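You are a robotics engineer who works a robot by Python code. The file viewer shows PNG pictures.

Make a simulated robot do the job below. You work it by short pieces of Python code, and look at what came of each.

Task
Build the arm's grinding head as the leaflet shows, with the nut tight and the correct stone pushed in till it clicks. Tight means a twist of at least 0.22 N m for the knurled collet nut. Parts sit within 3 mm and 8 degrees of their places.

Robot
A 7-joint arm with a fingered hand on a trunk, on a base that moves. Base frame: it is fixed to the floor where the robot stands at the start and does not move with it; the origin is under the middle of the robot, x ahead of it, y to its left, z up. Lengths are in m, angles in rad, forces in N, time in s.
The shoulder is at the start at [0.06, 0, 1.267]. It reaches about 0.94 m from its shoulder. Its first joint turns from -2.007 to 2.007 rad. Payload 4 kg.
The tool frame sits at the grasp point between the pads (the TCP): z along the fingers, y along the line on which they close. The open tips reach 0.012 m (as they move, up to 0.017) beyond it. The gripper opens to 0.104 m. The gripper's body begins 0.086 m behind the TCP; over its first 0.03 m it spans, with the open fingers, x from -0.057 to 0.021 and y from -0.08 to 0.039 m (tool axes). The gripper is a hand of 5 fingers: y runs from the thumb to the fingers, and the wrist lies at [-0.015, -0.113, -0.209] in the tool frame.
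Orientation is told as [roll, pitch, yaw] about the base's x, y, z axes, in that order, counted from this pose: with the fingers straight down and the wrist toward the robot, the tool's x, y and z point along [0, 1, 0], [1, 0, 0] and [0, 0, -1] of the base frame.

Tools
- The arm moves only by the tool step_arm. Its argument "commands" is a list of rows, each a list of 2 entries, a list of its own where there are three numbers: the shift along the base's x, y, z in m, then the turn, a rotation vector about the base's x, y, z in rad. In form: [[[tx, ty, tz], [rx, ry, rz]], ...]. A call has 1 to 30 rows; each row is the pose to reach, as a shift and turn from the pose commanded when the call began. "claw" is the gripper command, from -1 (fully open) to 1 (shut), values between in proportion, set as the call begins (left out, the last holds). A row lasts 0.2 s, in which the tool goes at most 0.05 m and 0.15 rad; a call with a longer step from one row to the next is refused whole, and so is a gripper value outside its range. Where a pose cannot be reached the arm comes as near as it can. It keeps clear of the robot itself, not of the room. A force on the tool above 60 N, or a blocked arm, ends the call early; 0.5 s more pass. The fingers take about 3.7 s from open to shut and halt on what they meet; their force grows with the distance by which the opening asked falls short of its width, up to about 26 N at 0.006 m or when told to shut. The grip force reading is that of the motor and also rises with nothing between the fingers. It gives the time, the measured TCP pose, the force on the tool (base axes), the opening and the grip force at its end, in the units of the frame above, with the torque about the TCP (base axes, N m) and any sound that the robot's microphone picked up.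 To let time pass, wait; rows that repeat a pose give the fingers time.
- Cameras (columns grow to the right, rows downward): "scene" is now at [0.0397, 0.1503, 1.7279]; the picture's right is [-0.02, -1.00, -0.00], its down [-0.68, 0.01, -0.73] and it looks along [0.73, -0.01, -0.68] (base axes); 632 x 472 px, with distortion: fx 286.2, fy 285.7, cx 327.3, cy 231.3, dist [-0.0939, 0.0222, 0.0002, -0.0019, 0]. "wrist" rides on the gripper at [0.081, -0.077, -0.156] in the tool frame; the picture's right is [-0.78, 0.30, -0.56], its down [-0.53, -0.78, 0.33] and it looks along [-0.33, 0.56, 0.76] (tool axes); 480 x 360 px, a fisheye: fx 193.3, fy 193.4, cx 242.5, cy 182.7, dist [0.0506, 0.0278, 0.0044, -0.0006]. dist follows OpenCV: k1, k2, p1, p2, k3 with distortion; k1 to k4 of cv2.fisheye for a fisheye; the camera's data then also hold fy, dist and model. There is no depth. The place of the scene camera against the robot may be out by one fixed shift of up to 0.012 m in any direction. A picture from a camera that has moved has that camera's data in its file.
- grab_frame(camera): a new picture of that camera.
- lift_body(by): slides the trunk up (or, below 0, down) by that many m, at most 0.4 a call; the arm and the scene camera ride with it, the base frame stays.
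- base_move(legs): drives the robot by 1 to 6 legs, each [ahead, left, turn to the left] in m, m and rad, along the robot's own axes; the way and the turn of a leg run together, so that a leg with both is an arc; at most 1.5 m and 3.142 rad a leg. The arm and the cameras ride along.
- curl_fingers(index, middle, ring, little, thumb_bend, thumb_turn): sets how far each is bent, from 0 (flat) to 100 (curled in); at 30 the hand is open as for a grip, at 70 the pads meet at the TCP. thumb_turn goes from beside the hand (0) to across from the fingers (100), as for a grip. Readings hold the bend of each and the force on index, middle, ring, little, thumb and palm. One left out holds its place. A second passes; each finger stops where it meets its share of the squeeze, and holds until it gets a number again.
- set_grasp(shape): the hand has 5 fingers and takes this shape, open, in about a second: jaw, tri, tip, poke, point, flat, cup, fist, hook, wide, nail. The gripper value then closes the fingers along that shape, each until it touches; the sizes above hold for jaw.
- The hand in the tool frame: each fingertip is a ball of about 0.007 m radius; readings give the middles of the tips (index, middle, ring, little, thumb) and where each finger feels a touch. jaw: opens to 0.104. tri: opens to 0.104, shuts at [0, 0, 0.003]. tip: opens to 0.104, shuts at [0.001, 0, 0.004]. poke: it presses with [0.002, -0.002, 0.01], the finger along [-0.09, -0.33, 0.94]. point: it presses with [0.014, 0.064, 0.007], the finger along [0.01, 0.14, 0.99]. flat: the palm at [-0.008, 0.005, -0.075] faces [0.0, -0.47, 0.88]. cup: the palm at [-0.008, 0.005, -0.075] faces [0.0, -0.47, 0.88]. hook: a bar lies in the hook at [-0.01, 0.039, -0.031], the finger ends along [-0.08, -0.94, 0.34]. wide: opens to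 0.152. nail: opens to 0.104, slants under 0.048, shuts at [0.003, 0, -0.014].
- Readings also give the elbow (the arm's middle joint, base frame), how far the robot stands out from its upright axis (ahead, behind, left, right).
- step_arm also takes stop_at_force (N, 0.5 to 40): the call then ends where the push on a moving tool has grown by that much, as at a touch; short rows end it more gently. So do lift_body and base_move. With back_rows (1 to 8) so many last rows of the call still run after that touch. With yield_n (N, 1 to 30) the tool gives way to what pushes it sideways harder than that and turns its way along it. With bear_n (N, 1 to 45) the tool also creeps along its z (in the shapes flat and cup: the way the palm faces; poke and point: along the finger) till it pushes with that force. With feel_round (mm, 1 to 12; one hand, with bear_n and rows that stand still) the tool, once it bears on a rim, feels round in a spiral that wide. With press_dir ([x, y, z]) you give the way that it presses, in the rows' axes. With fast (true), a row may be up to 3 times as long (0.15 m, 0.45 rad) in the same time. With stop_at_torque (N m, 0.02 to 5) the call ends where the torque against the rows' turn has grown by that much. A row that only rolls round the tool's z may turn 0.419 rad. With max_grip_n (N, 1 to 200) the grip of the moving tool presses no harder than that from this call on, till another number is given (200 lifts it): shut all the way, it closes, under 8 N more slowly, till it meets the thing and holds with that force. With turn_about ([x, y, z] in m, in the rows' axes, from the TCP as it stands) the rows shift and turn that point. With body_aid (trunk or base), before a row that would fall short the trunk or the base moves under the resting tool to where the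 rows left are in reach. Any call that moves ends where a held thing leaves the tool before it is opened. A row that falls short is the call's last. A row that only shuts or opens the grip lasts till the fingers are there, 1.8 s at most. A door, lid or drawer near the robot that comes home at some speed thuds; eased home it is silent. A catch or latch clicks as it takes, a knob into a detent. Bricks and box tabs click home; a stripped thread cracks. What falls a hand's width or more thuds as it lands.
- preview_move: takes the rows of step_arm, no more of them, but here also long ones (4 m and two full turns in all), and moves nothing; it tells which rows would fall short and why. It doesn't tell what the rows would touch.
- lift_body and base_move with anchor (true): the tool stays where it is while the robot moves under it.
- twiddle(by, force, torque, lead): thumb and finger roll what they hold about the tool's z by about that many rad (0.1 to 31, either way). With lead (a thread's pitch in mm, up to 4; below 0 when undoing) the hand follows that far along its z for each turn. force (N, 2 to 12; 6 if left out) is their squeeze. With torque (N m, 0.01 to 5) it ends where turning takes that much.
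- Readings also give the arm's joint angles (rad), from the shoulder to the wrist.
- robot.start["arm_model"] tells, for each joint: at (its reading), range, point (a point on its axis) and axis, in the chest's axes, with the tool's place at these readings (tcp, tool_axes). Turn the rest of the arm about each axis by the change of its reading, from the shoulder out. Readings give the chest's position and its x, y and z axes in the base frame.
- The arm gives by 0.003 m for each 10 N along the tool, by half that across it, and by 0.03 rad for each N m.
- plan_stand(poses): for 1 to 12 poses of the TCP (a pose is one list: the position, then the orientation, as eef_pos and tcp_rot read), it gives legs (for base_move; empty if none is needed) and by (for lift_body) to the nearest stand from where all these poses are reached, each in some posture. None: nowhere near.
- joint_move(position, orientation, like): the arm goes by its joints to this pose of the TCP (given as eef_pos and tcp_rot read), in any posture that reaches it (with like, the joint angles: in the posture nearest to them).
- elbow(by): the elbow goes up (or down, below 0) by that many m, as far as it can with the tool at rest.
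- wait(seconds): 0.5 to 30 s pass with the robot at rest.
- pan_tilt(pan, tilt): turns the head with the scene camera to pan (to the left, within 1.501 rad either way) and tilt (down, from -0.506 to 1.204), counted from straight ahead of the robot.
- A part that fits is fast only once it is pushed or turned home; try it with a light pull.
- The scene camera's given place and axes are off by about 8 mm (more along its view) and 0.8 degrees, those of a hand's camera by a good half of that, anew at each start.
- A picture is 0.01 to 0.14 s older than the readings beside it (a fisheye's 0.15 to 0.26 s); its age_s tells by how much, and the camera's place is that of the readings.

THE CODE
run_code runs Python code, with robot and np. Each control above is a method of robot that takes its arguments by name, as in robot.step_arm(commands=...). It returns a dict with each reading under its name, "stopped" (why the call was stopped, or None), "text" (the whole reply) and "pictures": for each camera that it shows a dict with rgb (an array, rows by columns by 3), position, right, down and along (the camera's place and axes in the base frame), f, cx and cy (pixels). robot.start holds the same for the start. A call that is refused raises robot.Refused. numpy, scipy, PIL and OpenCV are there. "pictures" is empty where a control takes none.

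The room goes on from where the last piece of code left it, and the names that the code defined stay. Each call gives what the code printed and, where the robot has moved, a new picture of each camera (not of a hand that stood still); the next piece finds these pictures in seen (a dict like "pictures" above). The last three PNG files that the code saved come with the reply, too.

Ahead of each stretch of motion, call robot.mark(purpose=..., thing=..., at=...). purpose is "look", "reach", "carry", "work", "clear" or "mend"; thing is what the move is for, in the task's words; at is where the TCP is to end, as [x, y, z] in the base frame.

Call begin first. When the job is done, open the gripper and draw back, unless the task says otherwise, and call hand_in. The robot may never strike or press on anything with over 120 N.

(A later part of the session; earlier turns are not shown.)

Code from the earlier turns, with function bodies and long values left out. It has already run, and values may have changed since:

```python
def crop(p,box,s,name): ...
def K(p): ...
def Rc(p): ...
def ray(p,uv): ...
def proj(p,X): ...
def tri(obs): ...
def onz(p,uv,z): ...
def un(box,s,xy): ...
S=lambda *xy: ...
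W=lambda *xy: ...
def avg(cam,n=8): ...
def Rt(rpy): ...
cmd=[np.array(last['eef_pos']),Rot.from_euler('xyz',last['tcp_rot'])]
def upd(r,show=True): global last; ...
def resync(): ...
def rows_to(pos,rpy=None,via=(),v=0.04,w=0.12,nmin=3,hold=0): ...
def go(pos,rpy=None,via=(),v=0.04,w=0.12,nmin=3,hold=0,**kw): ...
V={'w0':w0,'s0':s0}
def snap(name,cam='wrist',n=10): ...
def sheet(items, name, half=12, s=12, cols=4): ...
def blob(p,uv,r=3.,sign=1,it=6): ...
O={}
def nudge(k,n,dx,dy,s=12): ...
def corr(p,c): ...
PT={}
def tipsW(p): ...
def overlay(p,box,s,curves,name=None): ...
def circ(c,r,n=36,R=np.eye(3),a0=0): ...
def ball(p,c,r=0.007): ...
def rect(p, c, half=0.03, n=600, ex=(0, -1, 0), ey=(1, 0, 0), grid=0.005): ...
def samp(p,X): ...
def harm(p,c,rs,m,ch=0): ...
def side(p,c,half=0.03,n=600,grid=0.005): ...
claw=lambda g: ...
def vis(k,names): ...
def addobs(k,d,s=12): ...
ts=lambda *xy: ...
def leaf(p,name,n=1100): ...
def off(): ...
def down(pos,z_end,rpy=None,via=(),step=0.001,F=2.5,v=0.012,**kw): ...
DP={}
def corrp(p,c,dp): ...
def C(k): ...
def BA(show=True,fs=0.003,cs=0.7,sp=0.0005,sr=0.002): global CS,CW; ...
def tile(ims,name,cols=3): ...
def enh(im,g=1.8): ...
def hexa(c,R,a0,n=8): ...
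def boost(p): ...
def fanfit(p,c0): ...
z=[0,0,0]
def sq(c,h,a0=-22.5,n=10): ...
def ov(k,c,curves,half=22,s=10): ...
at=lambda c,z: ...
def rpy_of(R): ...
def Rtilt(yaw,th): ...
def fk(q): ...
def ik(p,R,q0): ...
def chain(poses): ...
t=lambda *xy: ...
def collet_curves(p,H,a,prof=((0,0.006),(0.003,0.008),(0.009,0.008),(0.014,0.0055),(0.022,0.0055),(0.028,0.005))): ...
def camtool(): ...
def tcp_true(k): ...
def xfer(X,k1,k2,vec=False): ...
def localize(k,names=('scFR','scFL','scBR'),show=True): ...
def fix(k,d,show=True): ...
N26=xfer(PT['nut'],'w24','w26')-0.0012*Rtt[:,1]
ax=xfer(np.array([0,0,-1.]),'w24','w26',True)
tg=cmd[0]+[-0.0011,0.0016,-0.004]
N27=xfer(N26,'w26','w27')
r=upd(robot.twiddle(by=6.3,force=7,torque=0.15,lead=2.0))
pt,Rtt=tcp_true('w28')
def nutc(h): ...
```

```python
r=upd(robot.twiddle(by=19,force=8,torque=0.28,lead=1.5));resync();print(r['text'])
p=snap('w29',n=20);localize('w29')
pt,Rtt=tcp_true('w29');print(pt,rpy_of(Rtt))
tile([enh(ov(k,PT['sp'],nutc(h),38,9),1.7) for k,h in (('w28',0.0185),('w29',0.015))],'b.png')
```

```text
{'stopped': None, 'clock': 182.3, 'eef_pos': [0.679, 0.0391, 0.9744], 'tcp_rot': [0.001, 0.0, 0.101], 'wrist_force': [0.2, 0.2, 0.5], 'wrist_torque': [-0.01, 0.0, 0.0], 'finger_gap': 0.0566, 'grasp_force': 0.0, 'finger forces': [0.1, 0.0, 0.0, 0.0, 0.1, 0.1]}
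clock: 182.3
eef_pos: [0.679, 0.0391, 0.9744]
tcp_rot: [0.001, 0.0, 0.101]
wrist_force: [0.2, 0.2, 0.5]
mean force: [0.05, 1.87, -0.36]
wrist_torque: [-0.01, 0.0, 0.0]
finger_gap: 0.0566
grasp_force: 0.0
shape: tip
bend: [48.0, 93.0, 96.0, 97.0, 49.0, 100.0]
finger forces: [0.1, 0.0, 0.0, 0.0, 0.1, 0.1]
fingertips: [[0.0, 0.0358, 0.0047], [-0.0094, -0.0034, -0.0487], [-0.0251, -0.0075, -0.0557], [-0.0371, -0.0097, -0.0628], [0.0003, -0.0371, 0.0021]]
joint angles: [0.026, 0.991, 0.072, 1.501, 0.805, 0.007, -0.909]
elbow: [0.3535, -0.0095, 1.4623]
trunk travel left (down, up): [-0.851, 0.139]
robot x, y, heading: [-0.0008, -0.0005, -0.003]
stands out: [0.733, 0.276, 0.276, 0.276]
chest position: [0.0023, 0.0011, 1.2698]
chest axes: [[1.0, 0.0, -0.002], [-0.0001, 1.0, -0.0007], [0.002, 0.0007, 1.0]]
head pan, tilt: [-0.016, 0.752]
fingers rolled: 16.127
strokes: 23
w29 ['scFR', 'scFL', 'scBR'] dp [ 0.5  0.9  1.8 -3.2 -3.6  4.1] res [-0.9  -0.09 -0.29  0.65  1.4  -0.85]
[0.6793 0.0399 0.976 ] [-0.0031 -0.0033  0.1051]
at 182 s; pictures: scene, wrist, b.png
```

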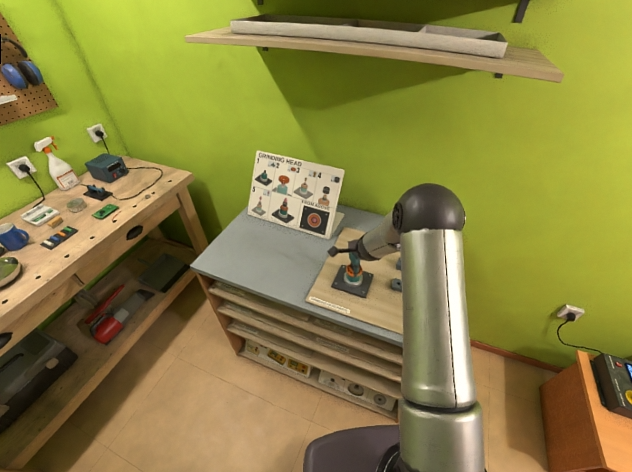

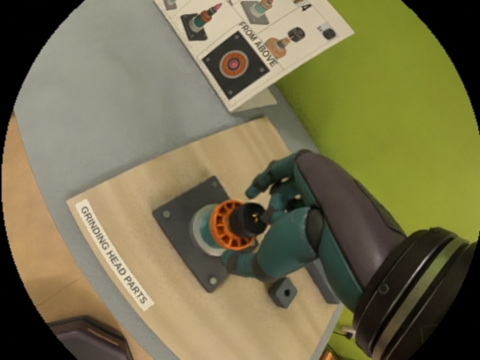

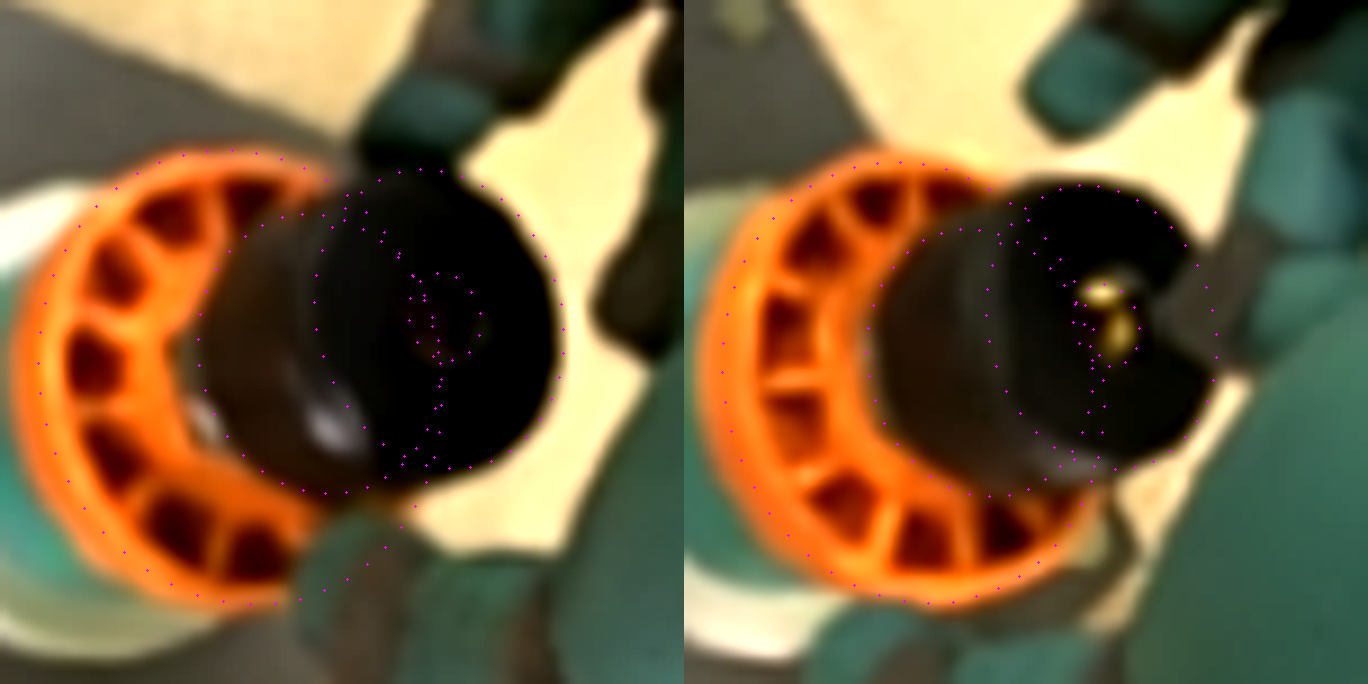

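```python
print({k:v for k,v in r.items() if k not in('text','pictures')})
O.pop('w29');DP.pop('w29')
PT['scBL']=PT['scFL']+PT['scBR']-PT['scFR']
sheet(vis('w29',['bFL','bBL','scBR','scFR','scFL','scBL']),'c.png',cols=3)
crop(snap('s29','scene',3),(320,235,390,300),12,'a.png')
```

```text
{'stopped': None, 'clock': 182.3, 'eef_pos': [0.679, 0.0391, 0.9744], 'tcp_rot': [0.001, 0.0, 0.101], 'wrist_force': [0.2, 0.2, 0.5], 'mean force': [0.05, 1.87, -0.36], 'wrist_torque': [-0.01, 0.0, 0.0], 'finger_gap': 0.0566, 'grasp_force': 0.0, 'shape': 'tip', 'bend': [48.0, 93.0, 96.0, 97.0, 49.0, 100.0], 'finger forces': [0.1, 0.0, 0.0, 0.0, 0.1, 0.1], 'fingertips': [[0.0, 0.0358, 0.0047], [-0.0094, -0.0034, -0.0487], [-0.0251, -0.0075, -0.0557], [-0.0371, -0.0097, -0.0628], [0.0003, -0.0371, 0.0021]], 'joint angles': [0.026, 0.991, 0.072, 1.501, 0.805, 0.007, -0.909], 'elbow': [0.3535, -0.0095, 1.4623], 'trunk travel left (down, up)': [-0.851, 0.139], 'robot x, y, heading': [-0.0008, -0.0005, -0.003], 'stands out': [0.733, 0.276, 0.276, 0.276], 'chest position': [0.0023, 0.0011, 1.2698], 'chest axes': [[1.0, 0.0, -0.002], [-0.0001, 1.0, -0.0007], [0.002, 0.0007, 1.0]], 'head pan, tilt': [-0.016, 0.752], 'fingers rolled': 16.127, 'strokes': 23}
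at 182 s; pictures: c.png, a.png
```

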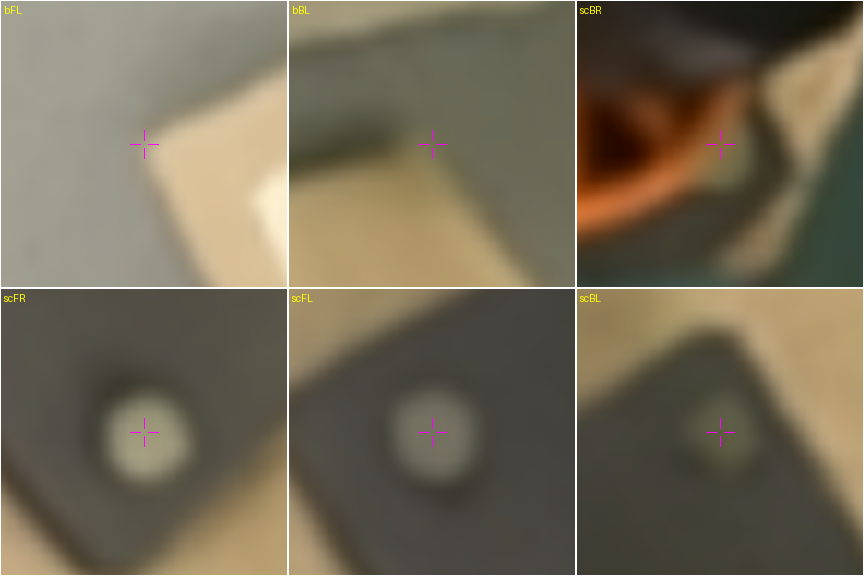

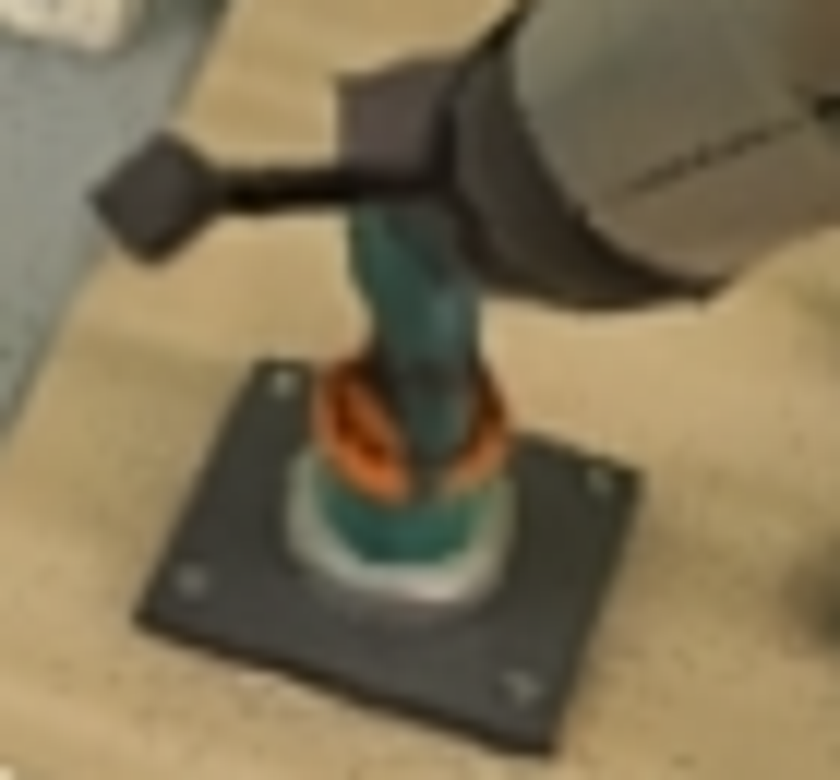

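```python
fix('w29',{'bFL':(-1,-3),'bBL':(-5,0),'scFR':(2,6),'scFL':(2,3),'scBL':(4,3)})
pt,Rtt=tcp_true('w29');print(pt,cmd[0])
o=pt-cmd[0]
tg=at(PT['sp'],0.9758)+0.0008*np.array([np.cos(1.2),np.sin(1.2),0])-o
print(robot.preview_move(commands=rows_to(tg,[0,0,1.4]))['text'])
robot.mark(purpose='reach',thing='knurled collet nut',at=tg.tolist())
r=go(tg,[0,-0.002,1.4],w=0.14,claw=claw(0.046),hold=3);print(r['text'])
p=snap('w30',n=20);localize('w30')
pt,Rtt=tcp_true('w30');print(pt,rpy_of(Rtt),(PT['sp']-pt)@Rtt)
tile([enh(ov(k,PT['sp'],nutc(h),38,9),1.7) for k,h in (('w29',0.0145),('w30',0.0145))],'b.png')
```

```text
w29 ['bFL', 'bBL', 'scFR', 'scFL', 'scBL'] dp [ 0.1  0.3 -0.3 -0.8 -1.5  0.3] res [-0.04  0.33  0.42  0.16 -0.01 -0.27 -0.06 -0.11 -0.21 -0.12]
[0.6788 0.0393 0.9739] [0.679  0.0391 0.9744]
every row is in reach
fingertips at the last pose, as now bent (base frame): [[0.691, 0.067, 0.972], [0.693, 0.026, 1.024], [0.708, 0.019, 1.032], [0.72, 0.016, 1.038], [0.679, -0.005, 0.974]]
{'stopped': None, 'clock': 185.9, 'eef_pos': [0.6841, 0.0315, 0.9764], 'tcp_rot': [-0.004, -0.001, 1.397], 'wrist_force': [0.1, -0.1, 0.5], 'wrist_torque': [-0.01, 0.05, 0.0], 'finger_gap': 0.0458, 'grasp_force': 0.1, 'finger forces': [0.0, 0.0, 0.0, 0.1, 0.0, 0.0]}
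clock: 185.9
eef_pos: [0.6841, 0.0315, 0.9764]
tcp_rot: [-0.004, -0.001, 1.397]
wrist_force: [0.1, -0.1, 0.5]
mean force: [0.3, -0.34, 0.26]
wrist_torque: [-0.01, 0.05, 0.0]
finger_gap: 0.0458
grasp_force: 0.1
shape: tip
bend: [52.0, 93.0, 95.0, 96.0, 53.0, 100.0]
finger forces: [0.0, 0.0, 0.0, 0.1, 0.0, 0.0]
fingertips: [[0.0004, 0.0306, 0.0037], [-0.0086, -0.0043, -0.0475], [-0.0255, -0.0071, -0.0551], [-0.0369, -0.0078, -0.061], [-0.0005, -0.0318, 0.0031]]
joint angles: [0.34, 1.293, 0.476, 0.916, 0.229, 0.988, -1.724]
elbow: [0.378, -0.1112, 1.3652]
joints allow a turn about the tool's z of: [3.665, -0.698]
trunk travel left (down, up): [-0.851, 0.139]
robot x, y, heading: [-0.0008, -0.0005, -0.003]
stands out: [0.75, 0.276, 0.276, 0.276]
chest position: [0.0026, 0.0006, 1.2698]
chest axes: [[1.0, 0.0, -0.0023], [0.0, 1.0, -0.0002], [0.0023, 0.0002, 1.0]]
head pan, tilt: [-0.016, 0.752]
w30 ['scFR', 'scFL', 'scBR'] dp [ 1.5 -0.4 -0.3  0.6 -1.  -0. ] res [-0.07  0.33  0.32  0.1  -0.11 -0.35]
[0.6844 0.031  0.9764] [-0.0033 -0.0023  1.3992] [-0.0008  0.0006  0.0087]
at 186 s; pictures: scene, wrist, b.png
```

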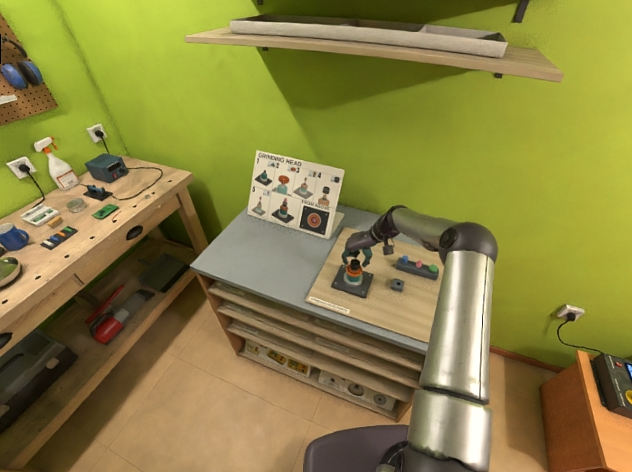

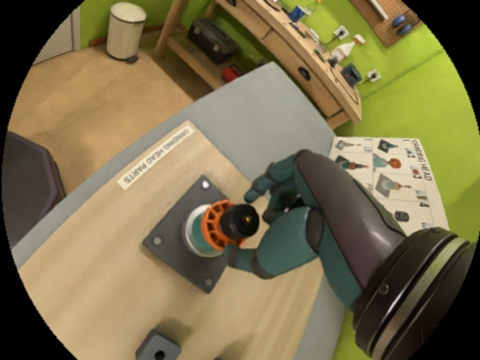

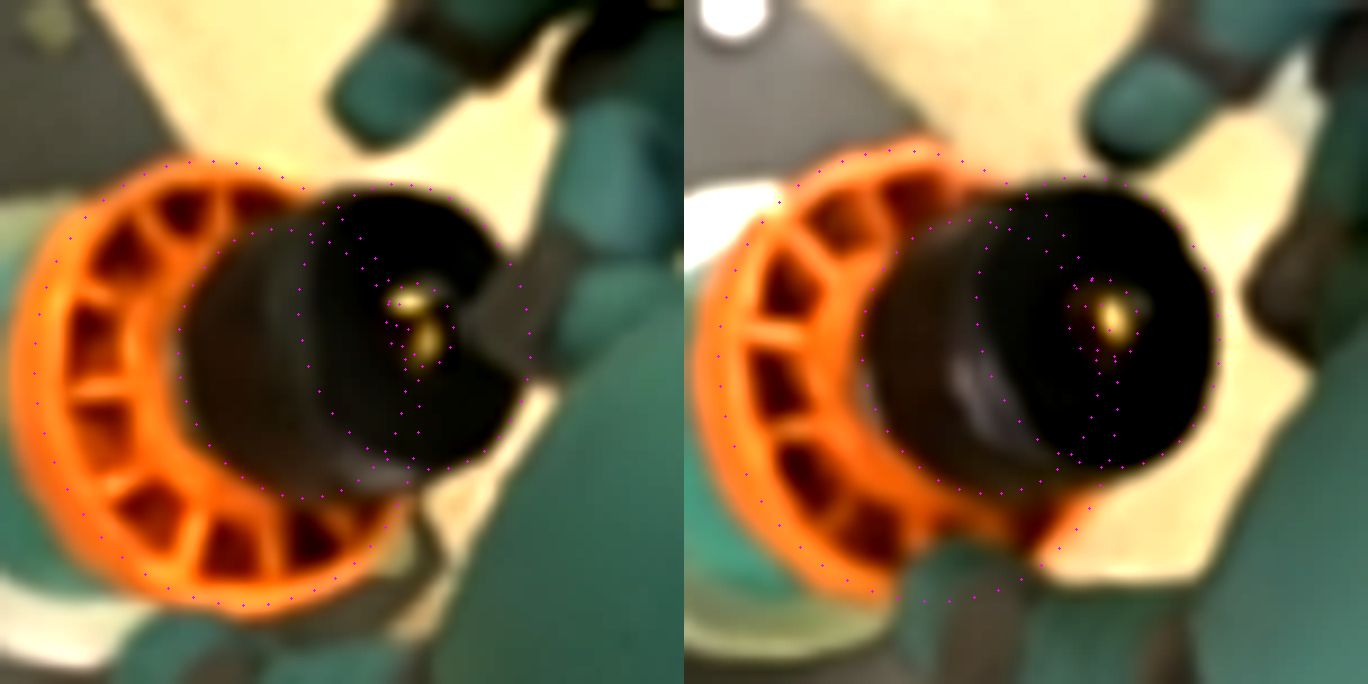

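```python
robot.mark(purpose='work',thing='knurled collet nut',at=[0.6854,0.032,0.976])
d=[0.001,0.0008,-0.0003]
r=upd(robot.step_arm(commands=[[d,z]]*7,claw=1,max_grip_n=200));cmd[0]=cmd[0]+d;print(r['touch'],r['fingertips'])
rows=[[z,[0,0,-0.02*i]] for i in range(1,26)]
r=upd(robot.step_arm(commands=rows,stop_at_torque=0.26));print(r['text']);resync()
p=snap('w31',n=20)
tile([enh(overlay(V[k],(190,185,280,265),7,[]),2) for k in ('w30','w31')],'a.png')
```

```text
{'stopped': None, 'clock': 187.9, 'eef_pos': [0.686, 0.0313, 0.976], 'tcp_rot': [-0.004, 0.001, 1.397], 'wrist_force': [-1.7, -1.0, 0.6], 'wrist_torque': [-0.03, 0.02, 0.03], 'finger_gap': 0.0242, 'grasp_force': 26.0, 'finger forces': [25.4, 0.0, 0.0, 0.0, 25.8, 0.0]}
[[0.0, 0.0167, 0.004], None, None, None, [-0.0002, -0.0155, 0.0038]] [[-0.0001, 0.0215, 0.0035], [-0.0084, -0.0042, -0.0549], [-0.0253, -0.0078, -0.0636], [-0.036, -0.0065, -0.0682], [0.0002, -0.0198, 0.0028]]
{'stopped': 'stopped in row 13: the torque grew by the amount asked; the commanded pose is now the measured one', 'clock': 192.0, 'eef_pos': [0.6861, 0.0315, 0.9761], 'tcp_rot': [0.002, -0.001, 1.173], 'wrist_force': [-0.6, -1.1, -1.4], 'wrist_torque': [0.01, 0.05, 0.29], 'finger_gap': 0.0247, 'grasp_force': 26.6, 'finger forces': [25.8, 0.1, 0.1, 0.0, 26.5, 0.0]}
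clock: 192.0
eef_pos: [0.6861, 0.0315, 0.9761]
tcp_rot: [0.002, -0.001, 1.173]
wrist_force: [-0.6, -1.1, -1.4]
wrist_torque: [0.01, 0.05, 0.29]
finger_gap: 0.0247
grasp_force: 26.6
shape: tip
bend: [60.0, 100.0, 100.0, 100.0, 59.0, 100.0]
finger forces: [25.8, 0.1, 0.1, 0.0, 26.5, 0.0]
fingertips: [[0.0021, 0.0196, 0.0041], [-0.009, -0.0019, -0.0584], [-0.0248, -0.0034, -0.0663], [-0.037, -0.0045, -0.071], [-0.0018, -0.021, 0.0038]]
touch: [[0.0009, 0.0176, 0.0038], -, -, -, [-0.0016, -0.0156, 0.0027]]
joint angles: [0.353, 1.225, 0.442, 1.061, 0.318, 0.785, -1.609]
elbow: [0.3702, -0.113, 1.3898]
joints allow a turn about the tool's z of: [3.316, -0.873]
trunk travel left (down, up): [-0.85, 0.14]
robot x, y, heading: [-0.0008, -0.0005, -0.003]
stands out: [0.752, 0.276, 0.276, 0.276]
chest position: [0.0038, 0.0007, 1.2701]
chest axes: [[1.0, 0.0, -0.0023], [0.0, 1.0, -0.0001], [0.0023, 0.0001, 1.0]]
head pan, tilt: [-0.016, 0.752]
stopped in row 13: the torque grew by the amount asked; the commanded pose is now the measured one
at 192 s; pictures: scene, wrist, a.png
```

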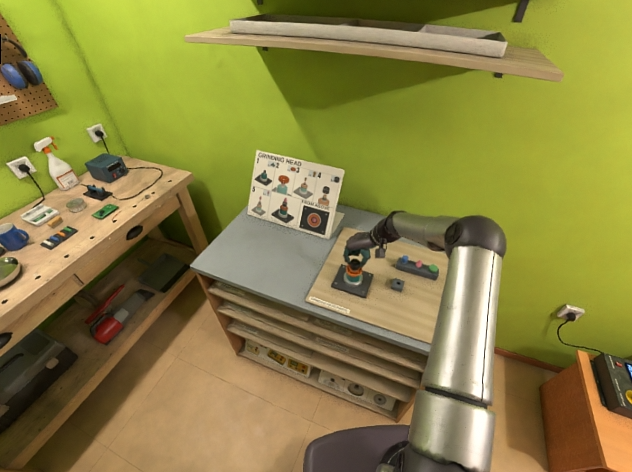

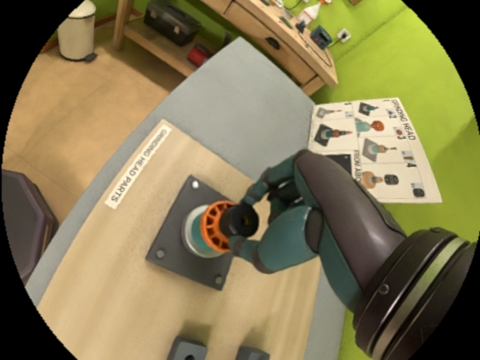

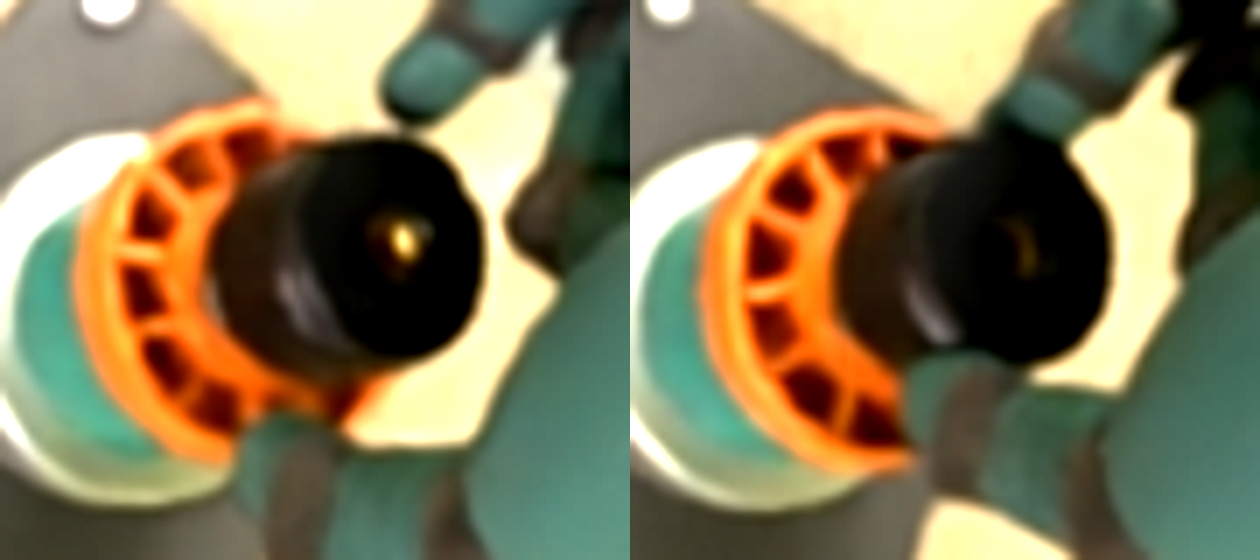

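```python
g=(PT['blue']+PT['green'])/2;print(PT['blue'],PT['green'],g)
g=at(g,0.915)
tile([side(C(k),g,0.03,420) for k in ('w5','w9','w10','w15','w16','w19')],'a.png')
```

```text
[ 0.7538 -0.1695  0.9278] [ 0.7118 -0.2717  0.914 ] [ 0.7328 -0.2206  0.9209]
view azimuth -52.78441198586924
view azimuth -21.858839098263786
view azimuth -21.65438985851208
view azimuth -62.16635807132225
view azimuth -66.13918522681887
view azimuth -51.52891168607145
at 192 s; pictures: a.png
```

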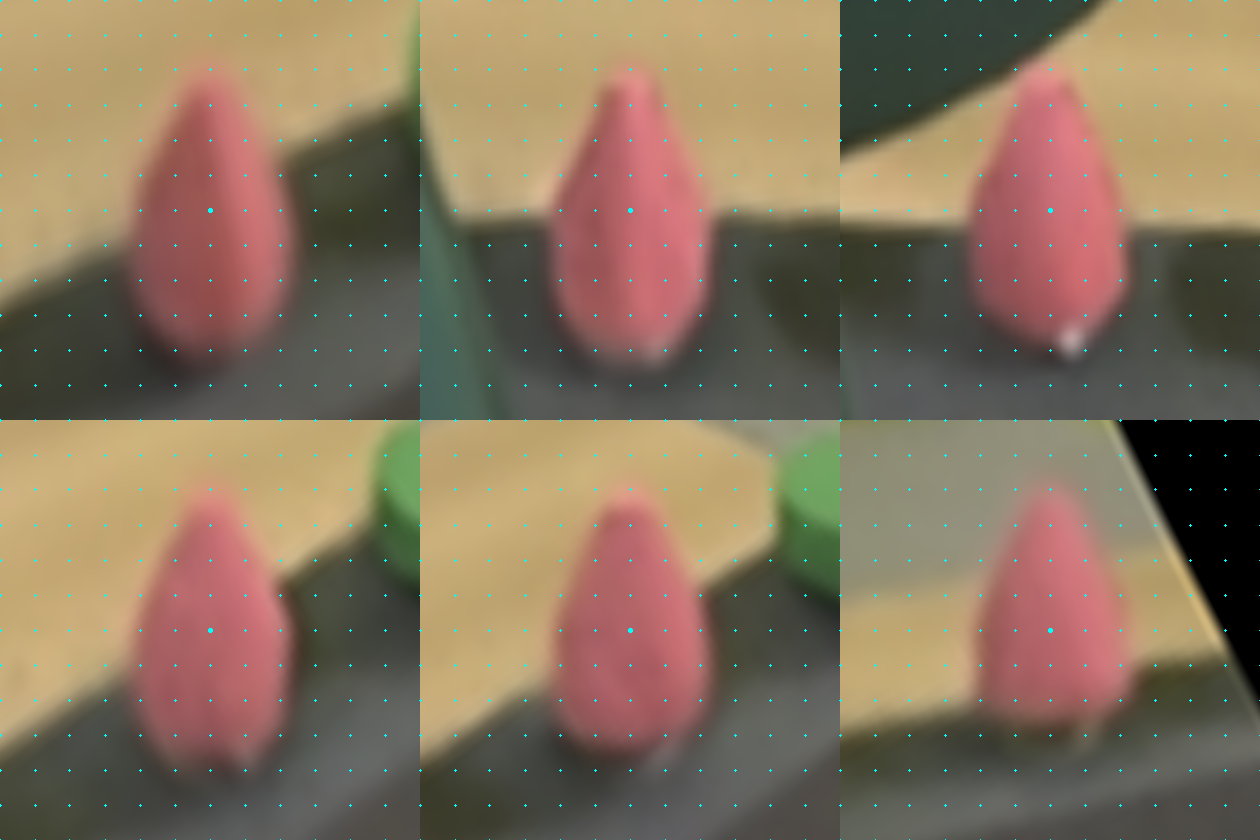

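```python
PT['pink']=at(g,0.934)
robot.mark(purpose='clear',thing='knurled collet nut',at=[0.686,0.032,1.01])
rows=[[z,z]]*4+[[[0,0,h],z] for h in (0.002,0.008,0.018,0.03)]
r=upd(robot.step_arm(commands=rows,claw=claw(0.044)));resync();print(r.get('heard'))
snap('w32',n=10)
robot.mark(purpose='reach',thing='pink cone stone',at=at(g,0.9125).tolist())
tg=at(g,0.953);via=[[0.695,-0.01,1.03],at(g,1.02)]
print(robot.preview_move(commands=rows_to(at(g,0.91),[0,0,0.5],via))['text'])
r=go(tg,[0,0,0.5],via,hold=3,claw=claw(0.038));print(r['text'])
p=snap('w33',n=20);crop(p,(0,0,480,360),3,'b.png')
sheet(vis('w33',['scBR','scFR','scFL','blue','green','pink','bFR','bFL']),'c.png',cols=4)
side(C('w33'),PT['sp']-[0,0,0.01],0.035,700).save('a.png')
```

```text
{'stopped': None, 'clock': 194.8, 'eef_pos': [0.6856, 0.035, 1.0053], 'tcp_rot': [-0.001, -0.003, 1.162], 'wrist_force': [-0.9, -0.3, -0.1], 'wrist_torque': [-0.01, 0.01, 0.02], 'finger_gap': 0.0445, 'grasp_force': 0.1, 'finger forces': [0.1, 0.0, 0.1, 0.0, 0.0, 0.0]}
None
every row is in reach
fingertips at the last pose, as now bent (base frame): [[0.759, -0.209, 0.906], [0.734, -0.233, 0.957], [0.739, -0.248, 0.966], [0.743, -0.26, 0.973], [0.707, -0.237, 0.907]]
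{'stopped': None, 'clock': 198.6, 'eef_pos': [0.7335, -0.2225, 0.9537], 'tcp_rot': [-0.001, 0.002, 0.5], 'wrist_force': [0.2, 1.6, -0.3], 'wrist_torque': [0.01, 0.01, -0.02], 'finger_gap': 0.0373, 'grasp_force': 0.0, 'finger forces': [0.1, 0.0, 0.0, 0.0, 0.0, 0.1]}
clock: 198.6
eef_pos: [0.7335, -0.2225, 0.9537]
tcp_rot: [-0.001, 0.002, 0.5]
wrist_force: [0.2, 1.6, -0.3]
mean force: [0.13, -0.1, -0.13]
wrist_torque: [0.01, 0.01, -0.02]
finger_gap: 0.0373
grasp_force: 0.0
shape: tip
bend: [55.0, 93.0, 95.0, 96.0, 56.0, 100.0]
finger forces: [0.1, 0.0, 0.0, 0.0, 0.0, 0.1]
fingertips: [[-0.0001, 0.0261, 0.0033], [-0.0096, -0.0045, -0.0482], [-0.0246, -0.0064, -0.0551], [-0.0361, -0.0079, -0.0606], [0.0001, -0.0272, 0.0028]]
joint angles: [0.571, 1.389, 0.307, 0.714, 0.377, 0.747, -1.307]
elbow: [0.3497, -0.1892, 1.335]
joints allow a turn about the tool's z of: [2.269, -0.349]
trunk travel left (down, up): [-0.85, 0.14]
robot x, y, heading: [-0.0008, -0.0005, -0.003]
stands out: [0.786, 0.276, 0.276, 0.353]
chest position: [0.0025, -0.0008, 1.2708]
chest axes: [[1.0, 0.0, -0.0022], [0.0, 1.0, 0.0005], [0.0022, -0.0005, 1.0]]
head pan, tilt: [-0.016, 0.752]
view azimuth 76.2920798736089
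at 199 s; pictures: scene, wrist, b.png, c.png, a.png
```

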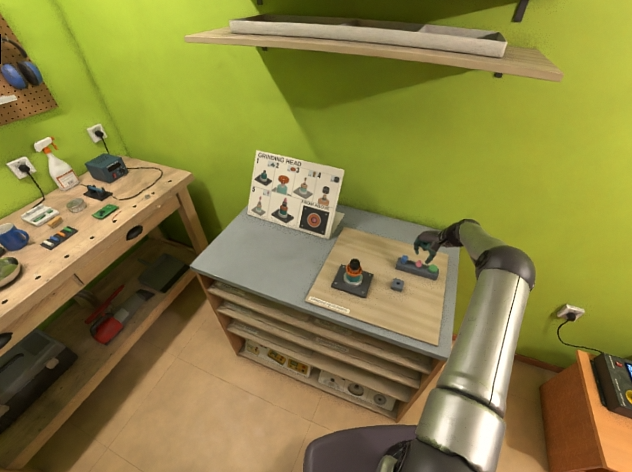

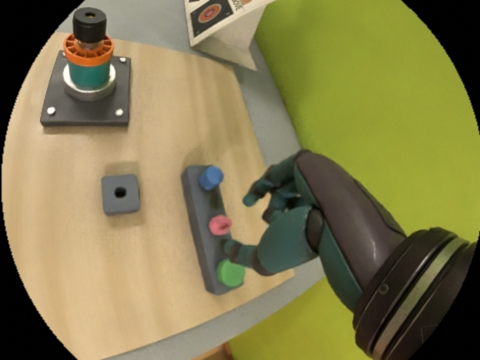

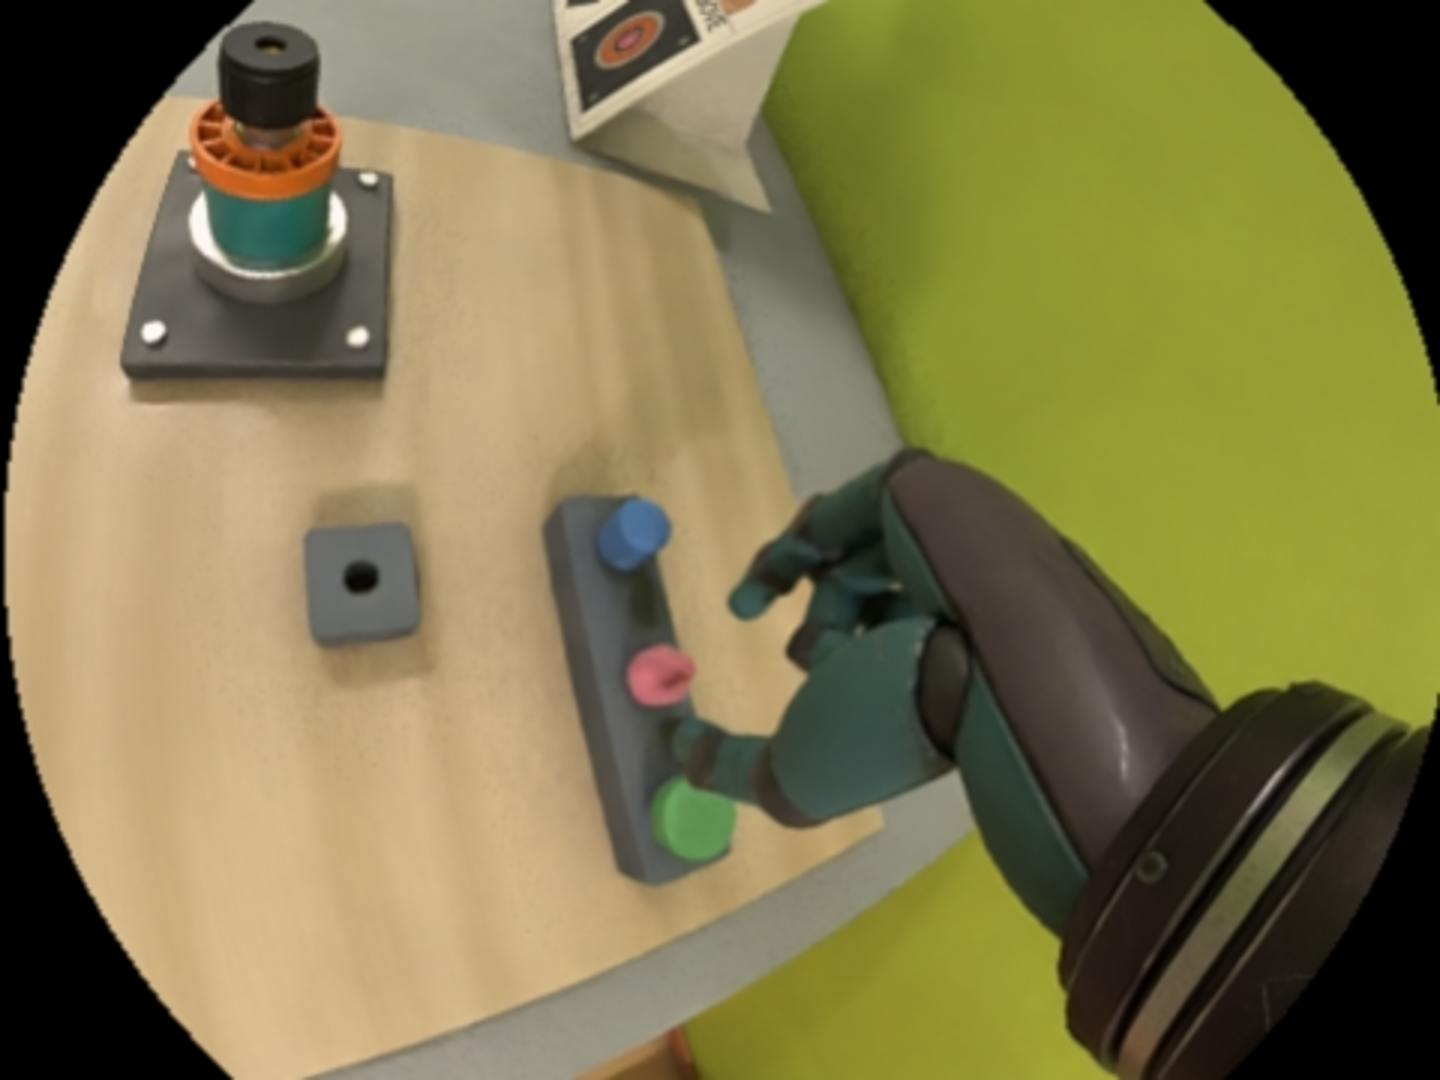

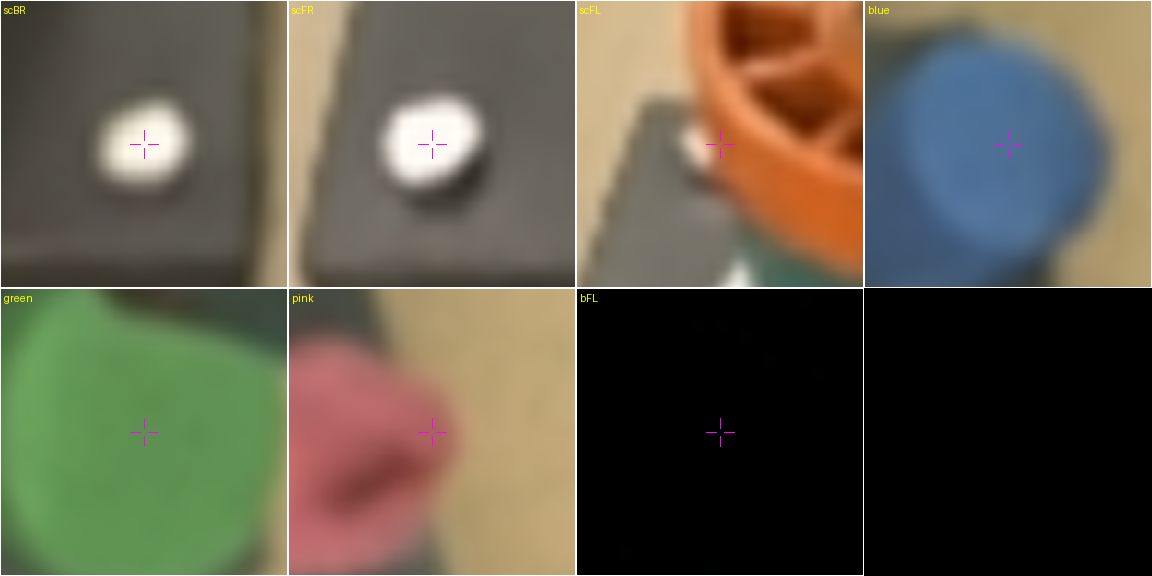

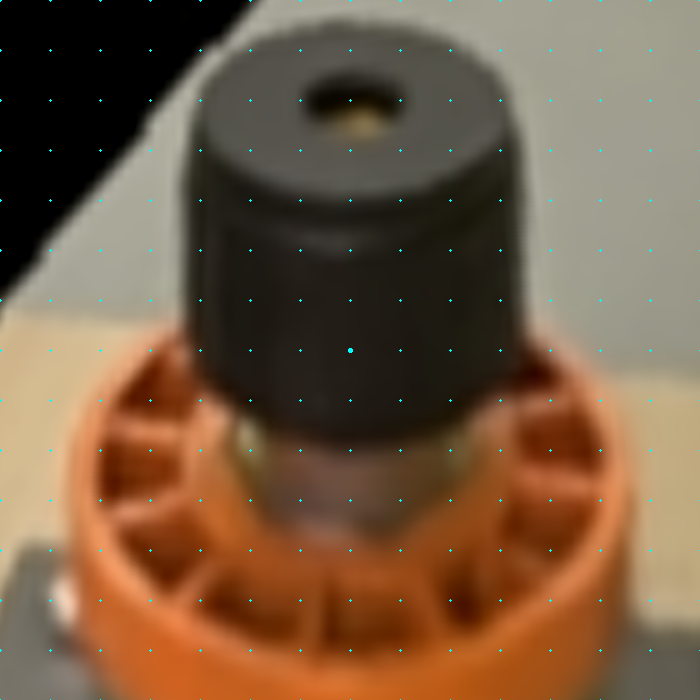

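```python
fix('w33',{'scBR':(0,-1),'scFR':(-1,-4),'blue':(1,1)})
pt,Rtt=tcp_true('w33');print(pt,cmd[0],rpy_of(Rtt))
prof=[(0.904,0.0113),(0.913,0.0113),(0.924,0.0075),(0.934,0.003)]
def stc(c,dz=0,ax=np.array([0,0,1.])): return [circ(at(c,0.909+dz)+ax*(h-0.909),r_,30) for h,r_ in prof]
tile([ov(k,at(g,0.915),stc(g),18,12) for k in ('w33','w9','w16','w19','w10','w5')],'a.png')
```

```text
w33 ['scBR', 'scFR', 'blue'] dp [ 0.1  0.1 -0.2 -0.7 -0.4  0.6] res [ 0.01 -0.06  0.01  0.12 -0.01 -0.07]
[ 0.7338 -0.2228  0.9542] [ 0.7328 -0.2206  0.953 ] [-0.      0.0013  0.5017]
at 199 s; pictures: a.png
```

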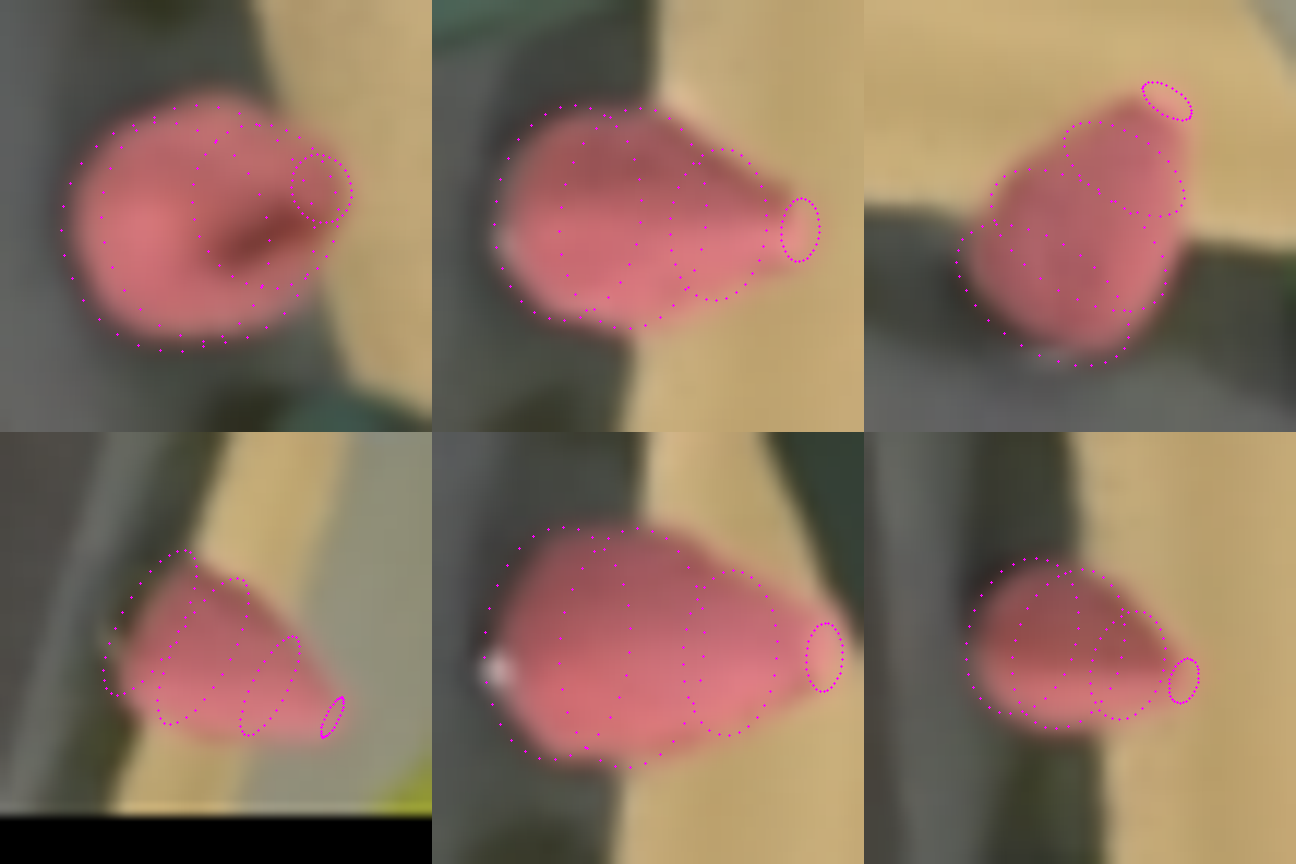

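```python
g=g+[0.0003,0.0003,0];prof=[(0.9055,0.0113),(0.9145,0.0115),(0.925,0.0075),(0.9345,0.003)]
o=pt-cmd[0]
tg=at(g,0.9143)+0.0004*Rtt[:,1]-o
r=go(tg,v=0.01,hold=3,stop_at_force=4);print(r['text'])
p=snap('w34',n=20);localize('w34',('scFR','scBR'));pt,Rtt=tcp_true('w34');print(pt,(at(g,0.9108)-pt)@Rtt,rpy_of(Rtt))
ov('w34',at(g,0.915),stc(g),40,11).save('a.png')
```

```text
{'stopped': None, 'clock': 201.1, 'eef_pos': [0.732, -0.2209, 0.9142], 'tcp_rot': [-0.001, 0.002, 0.5], 'wrist_force': [0.3, -0.9, -0.1], 'wrist_torque': [0.01, 0.0, -0.01], 'finger_gap': 0.0373, 'grasp_force': 0.1, 'finger forces': [0.1, 0.1, 0.0, 0.0, 0.0, 0.1]}
clock: 201.1
eef_pos: [0.732, -0.2209, 0.9142]
tcp_rot: [-0.001, 0.002, 0.5]
wrist_force: [0.3, -0.9, -0.1]
mean force: [-0.21, 0.06, 0.0]
wrist_torque: [0.01, 0.0, -0.01]
finger_gap: 0.0373
grasp_force: 0.1
shape: tip
bend: [55.0, 93.0, 95.0, 96.0, 56.0, 100.0]
finger forces: [0.1, 0.1, 0.0, 0.0, 0.0, 0.1]
fingertips: [[-0.0001, 0.0261, 0.0033], [-0.0096, -0.0045, -0.0482], [-0.0246, -0.0064, -0.0551], [-0.0361, -0.0079, -0.0606], [0.0001, -0.0272, 0.0028]]
joint angles: [0.567, 1.475, 0.319, 0.667, 0.377, 0.717, -1.339]
elbow: [0.3551, -0.1888, 1.3011]
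joints allow a turn about the tool's z of: [2.094, -0.349]
trunk travel left (down, up): [-0.85, 0.14]
robot x, y, heading: [-0.0008, -0.0005, -0.003]
stands out: [0.784, 0.276, 0.276, 0.351]
chest position: [0.0025, -0.0009, 1.2708]
chest axes: [[1.0, 0.0, -0.0022], [0.0, 1.0, 0.0005], [0.0022, -0.0005, 1.0]]
head pan, tilt: [-0.016, 0.752]
w34 ['scFR', 'scBR'] dp [-0.7  0.5 -0.1 -0.   0.3  0.5] res [ 0.04 -0.05 -0.12  0.04]
[ 0.7322 -0.2194  0.9139] [-0.0012  0.0004  0.0031] [-0.0019  0.002   0.5005]
at 201 s; pictures: scene, wrist, a.png
```

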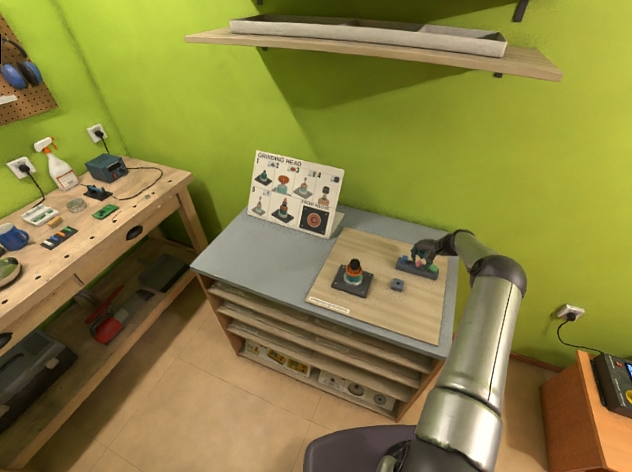

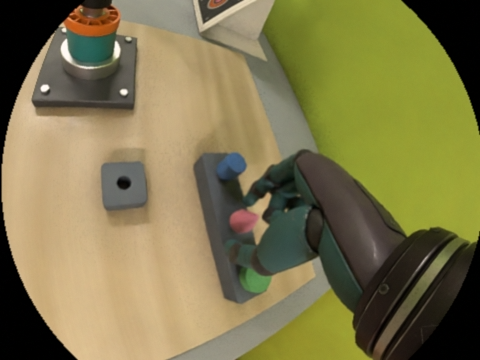

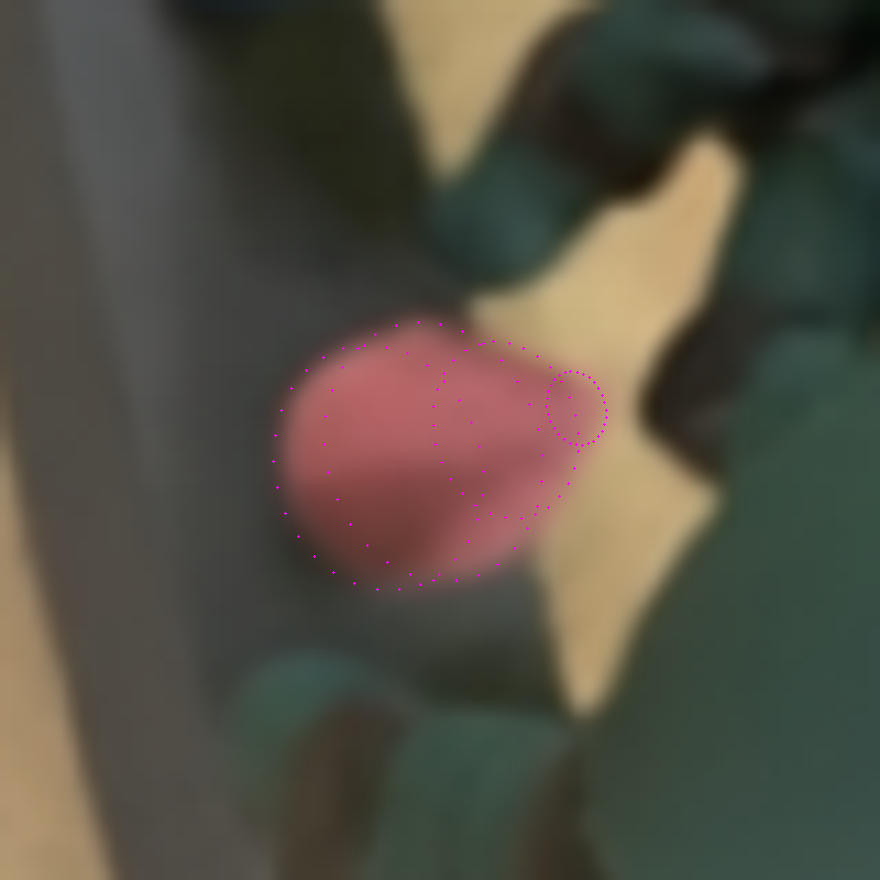

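```python
d=(Rtt@[-0.001,0.0007,0]).tolist()
r=upd(robot.step_arm(commands=[[d,z]]*7,claw=1,max_grip_n=11));cmd[0]=cmd[0]+d;print(r['text'])
p=snap('w35',n=20);localize('w35',('scFR','scBR'));pt,Rtt=tcp_true('w35');print(pt,(at(g,0.9108)-pt)@Rtt,rpy_of(Rtt))
ov('w35',at(g,0.915),stc(g),40,11).save('a.png')
```

```text
{'stopped': None, 'clock': 203.1, 'eef_pos': [0.7331, -0.2209, 0.9127], 'tcp_rot': [-0.001, 0.003, 0.5], 'wrist_force': [-0.5, -1.2, 0.0], 'wrist_torque': [-0.01, 0.02, 0.01], 'finger_gap': 0.019, 'grasp_force': 11.1, 'finger forces': [9.7, 0.1, 0.0, 0.0, 10.8, 0.0]}
clock: 203.1
eef_pos: [0.7331, -0.2209, 0.9127]
tcp_rot: [-0.001, 0.003, 0.5]
wrist_force: [-0.5, -1.2, 0.0]
mean force: [-0.74, -0.33, 0.07]
wrist_torque: [-0.01, 0.02, 0.01]
finger_gap: 0.019
grasp_force: 11.1
shape: tip
bend: [63.0, 98.0, 100.0, 100.0, 64.0, 100.0]
finger forces: [9.7, 0.1, 0.0, 0.0, 10.8, 0.0]
fingertips: [[0.0003, 0.0168, 0.0021], [-0.0077, -0.0033, -0.0543], [-0.0244, -0.0063, -0.0621], [-0.036, -0.0076, -0.0686], [0.0003, -0.0137, 0.0025]]
touch: [[0.0014, 0.0121, 0.0022], -, -, -, [0.0007, -0.0095, 0.0031]]
joint angles: [0.564, 1.484, 0.318, 0.653, 0.375, 0.724, -1.337]
elbow: [0.3539, -0.1874, 1.2979]
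joints allow a turn about the tool's z of: [2.094, -0.175]
trunk travel left (down, up): [-0.85, 0.14]
robot x, y, heading: [-0.0008, -0.0005, -0.003]
stands out: [0.785, 0.276, 0.276, 0.352]
chest position: [0.0023, -0.001, 1.2708]
chest axes: [[1.0, -0.0001, -0.0021], [0.0001, 1.0, 0.0006], [0.0021, -0.0006, 1.0]]
head pan, tilt: [-0.016, 0.752]
w35 ['scFR', 'scBR'] dp [ 0.3  0.8  0.1  0.2 -0.3 -0.8] res [ 0.12  0.01 -0.13 -0.08]
[ 0.7333 -0.2209  0.9124] [0.0007 0.     0.0016] [-0.0003  0.0016  0.5013]
at 203 s; pictures: scene, wrist, a.png
```

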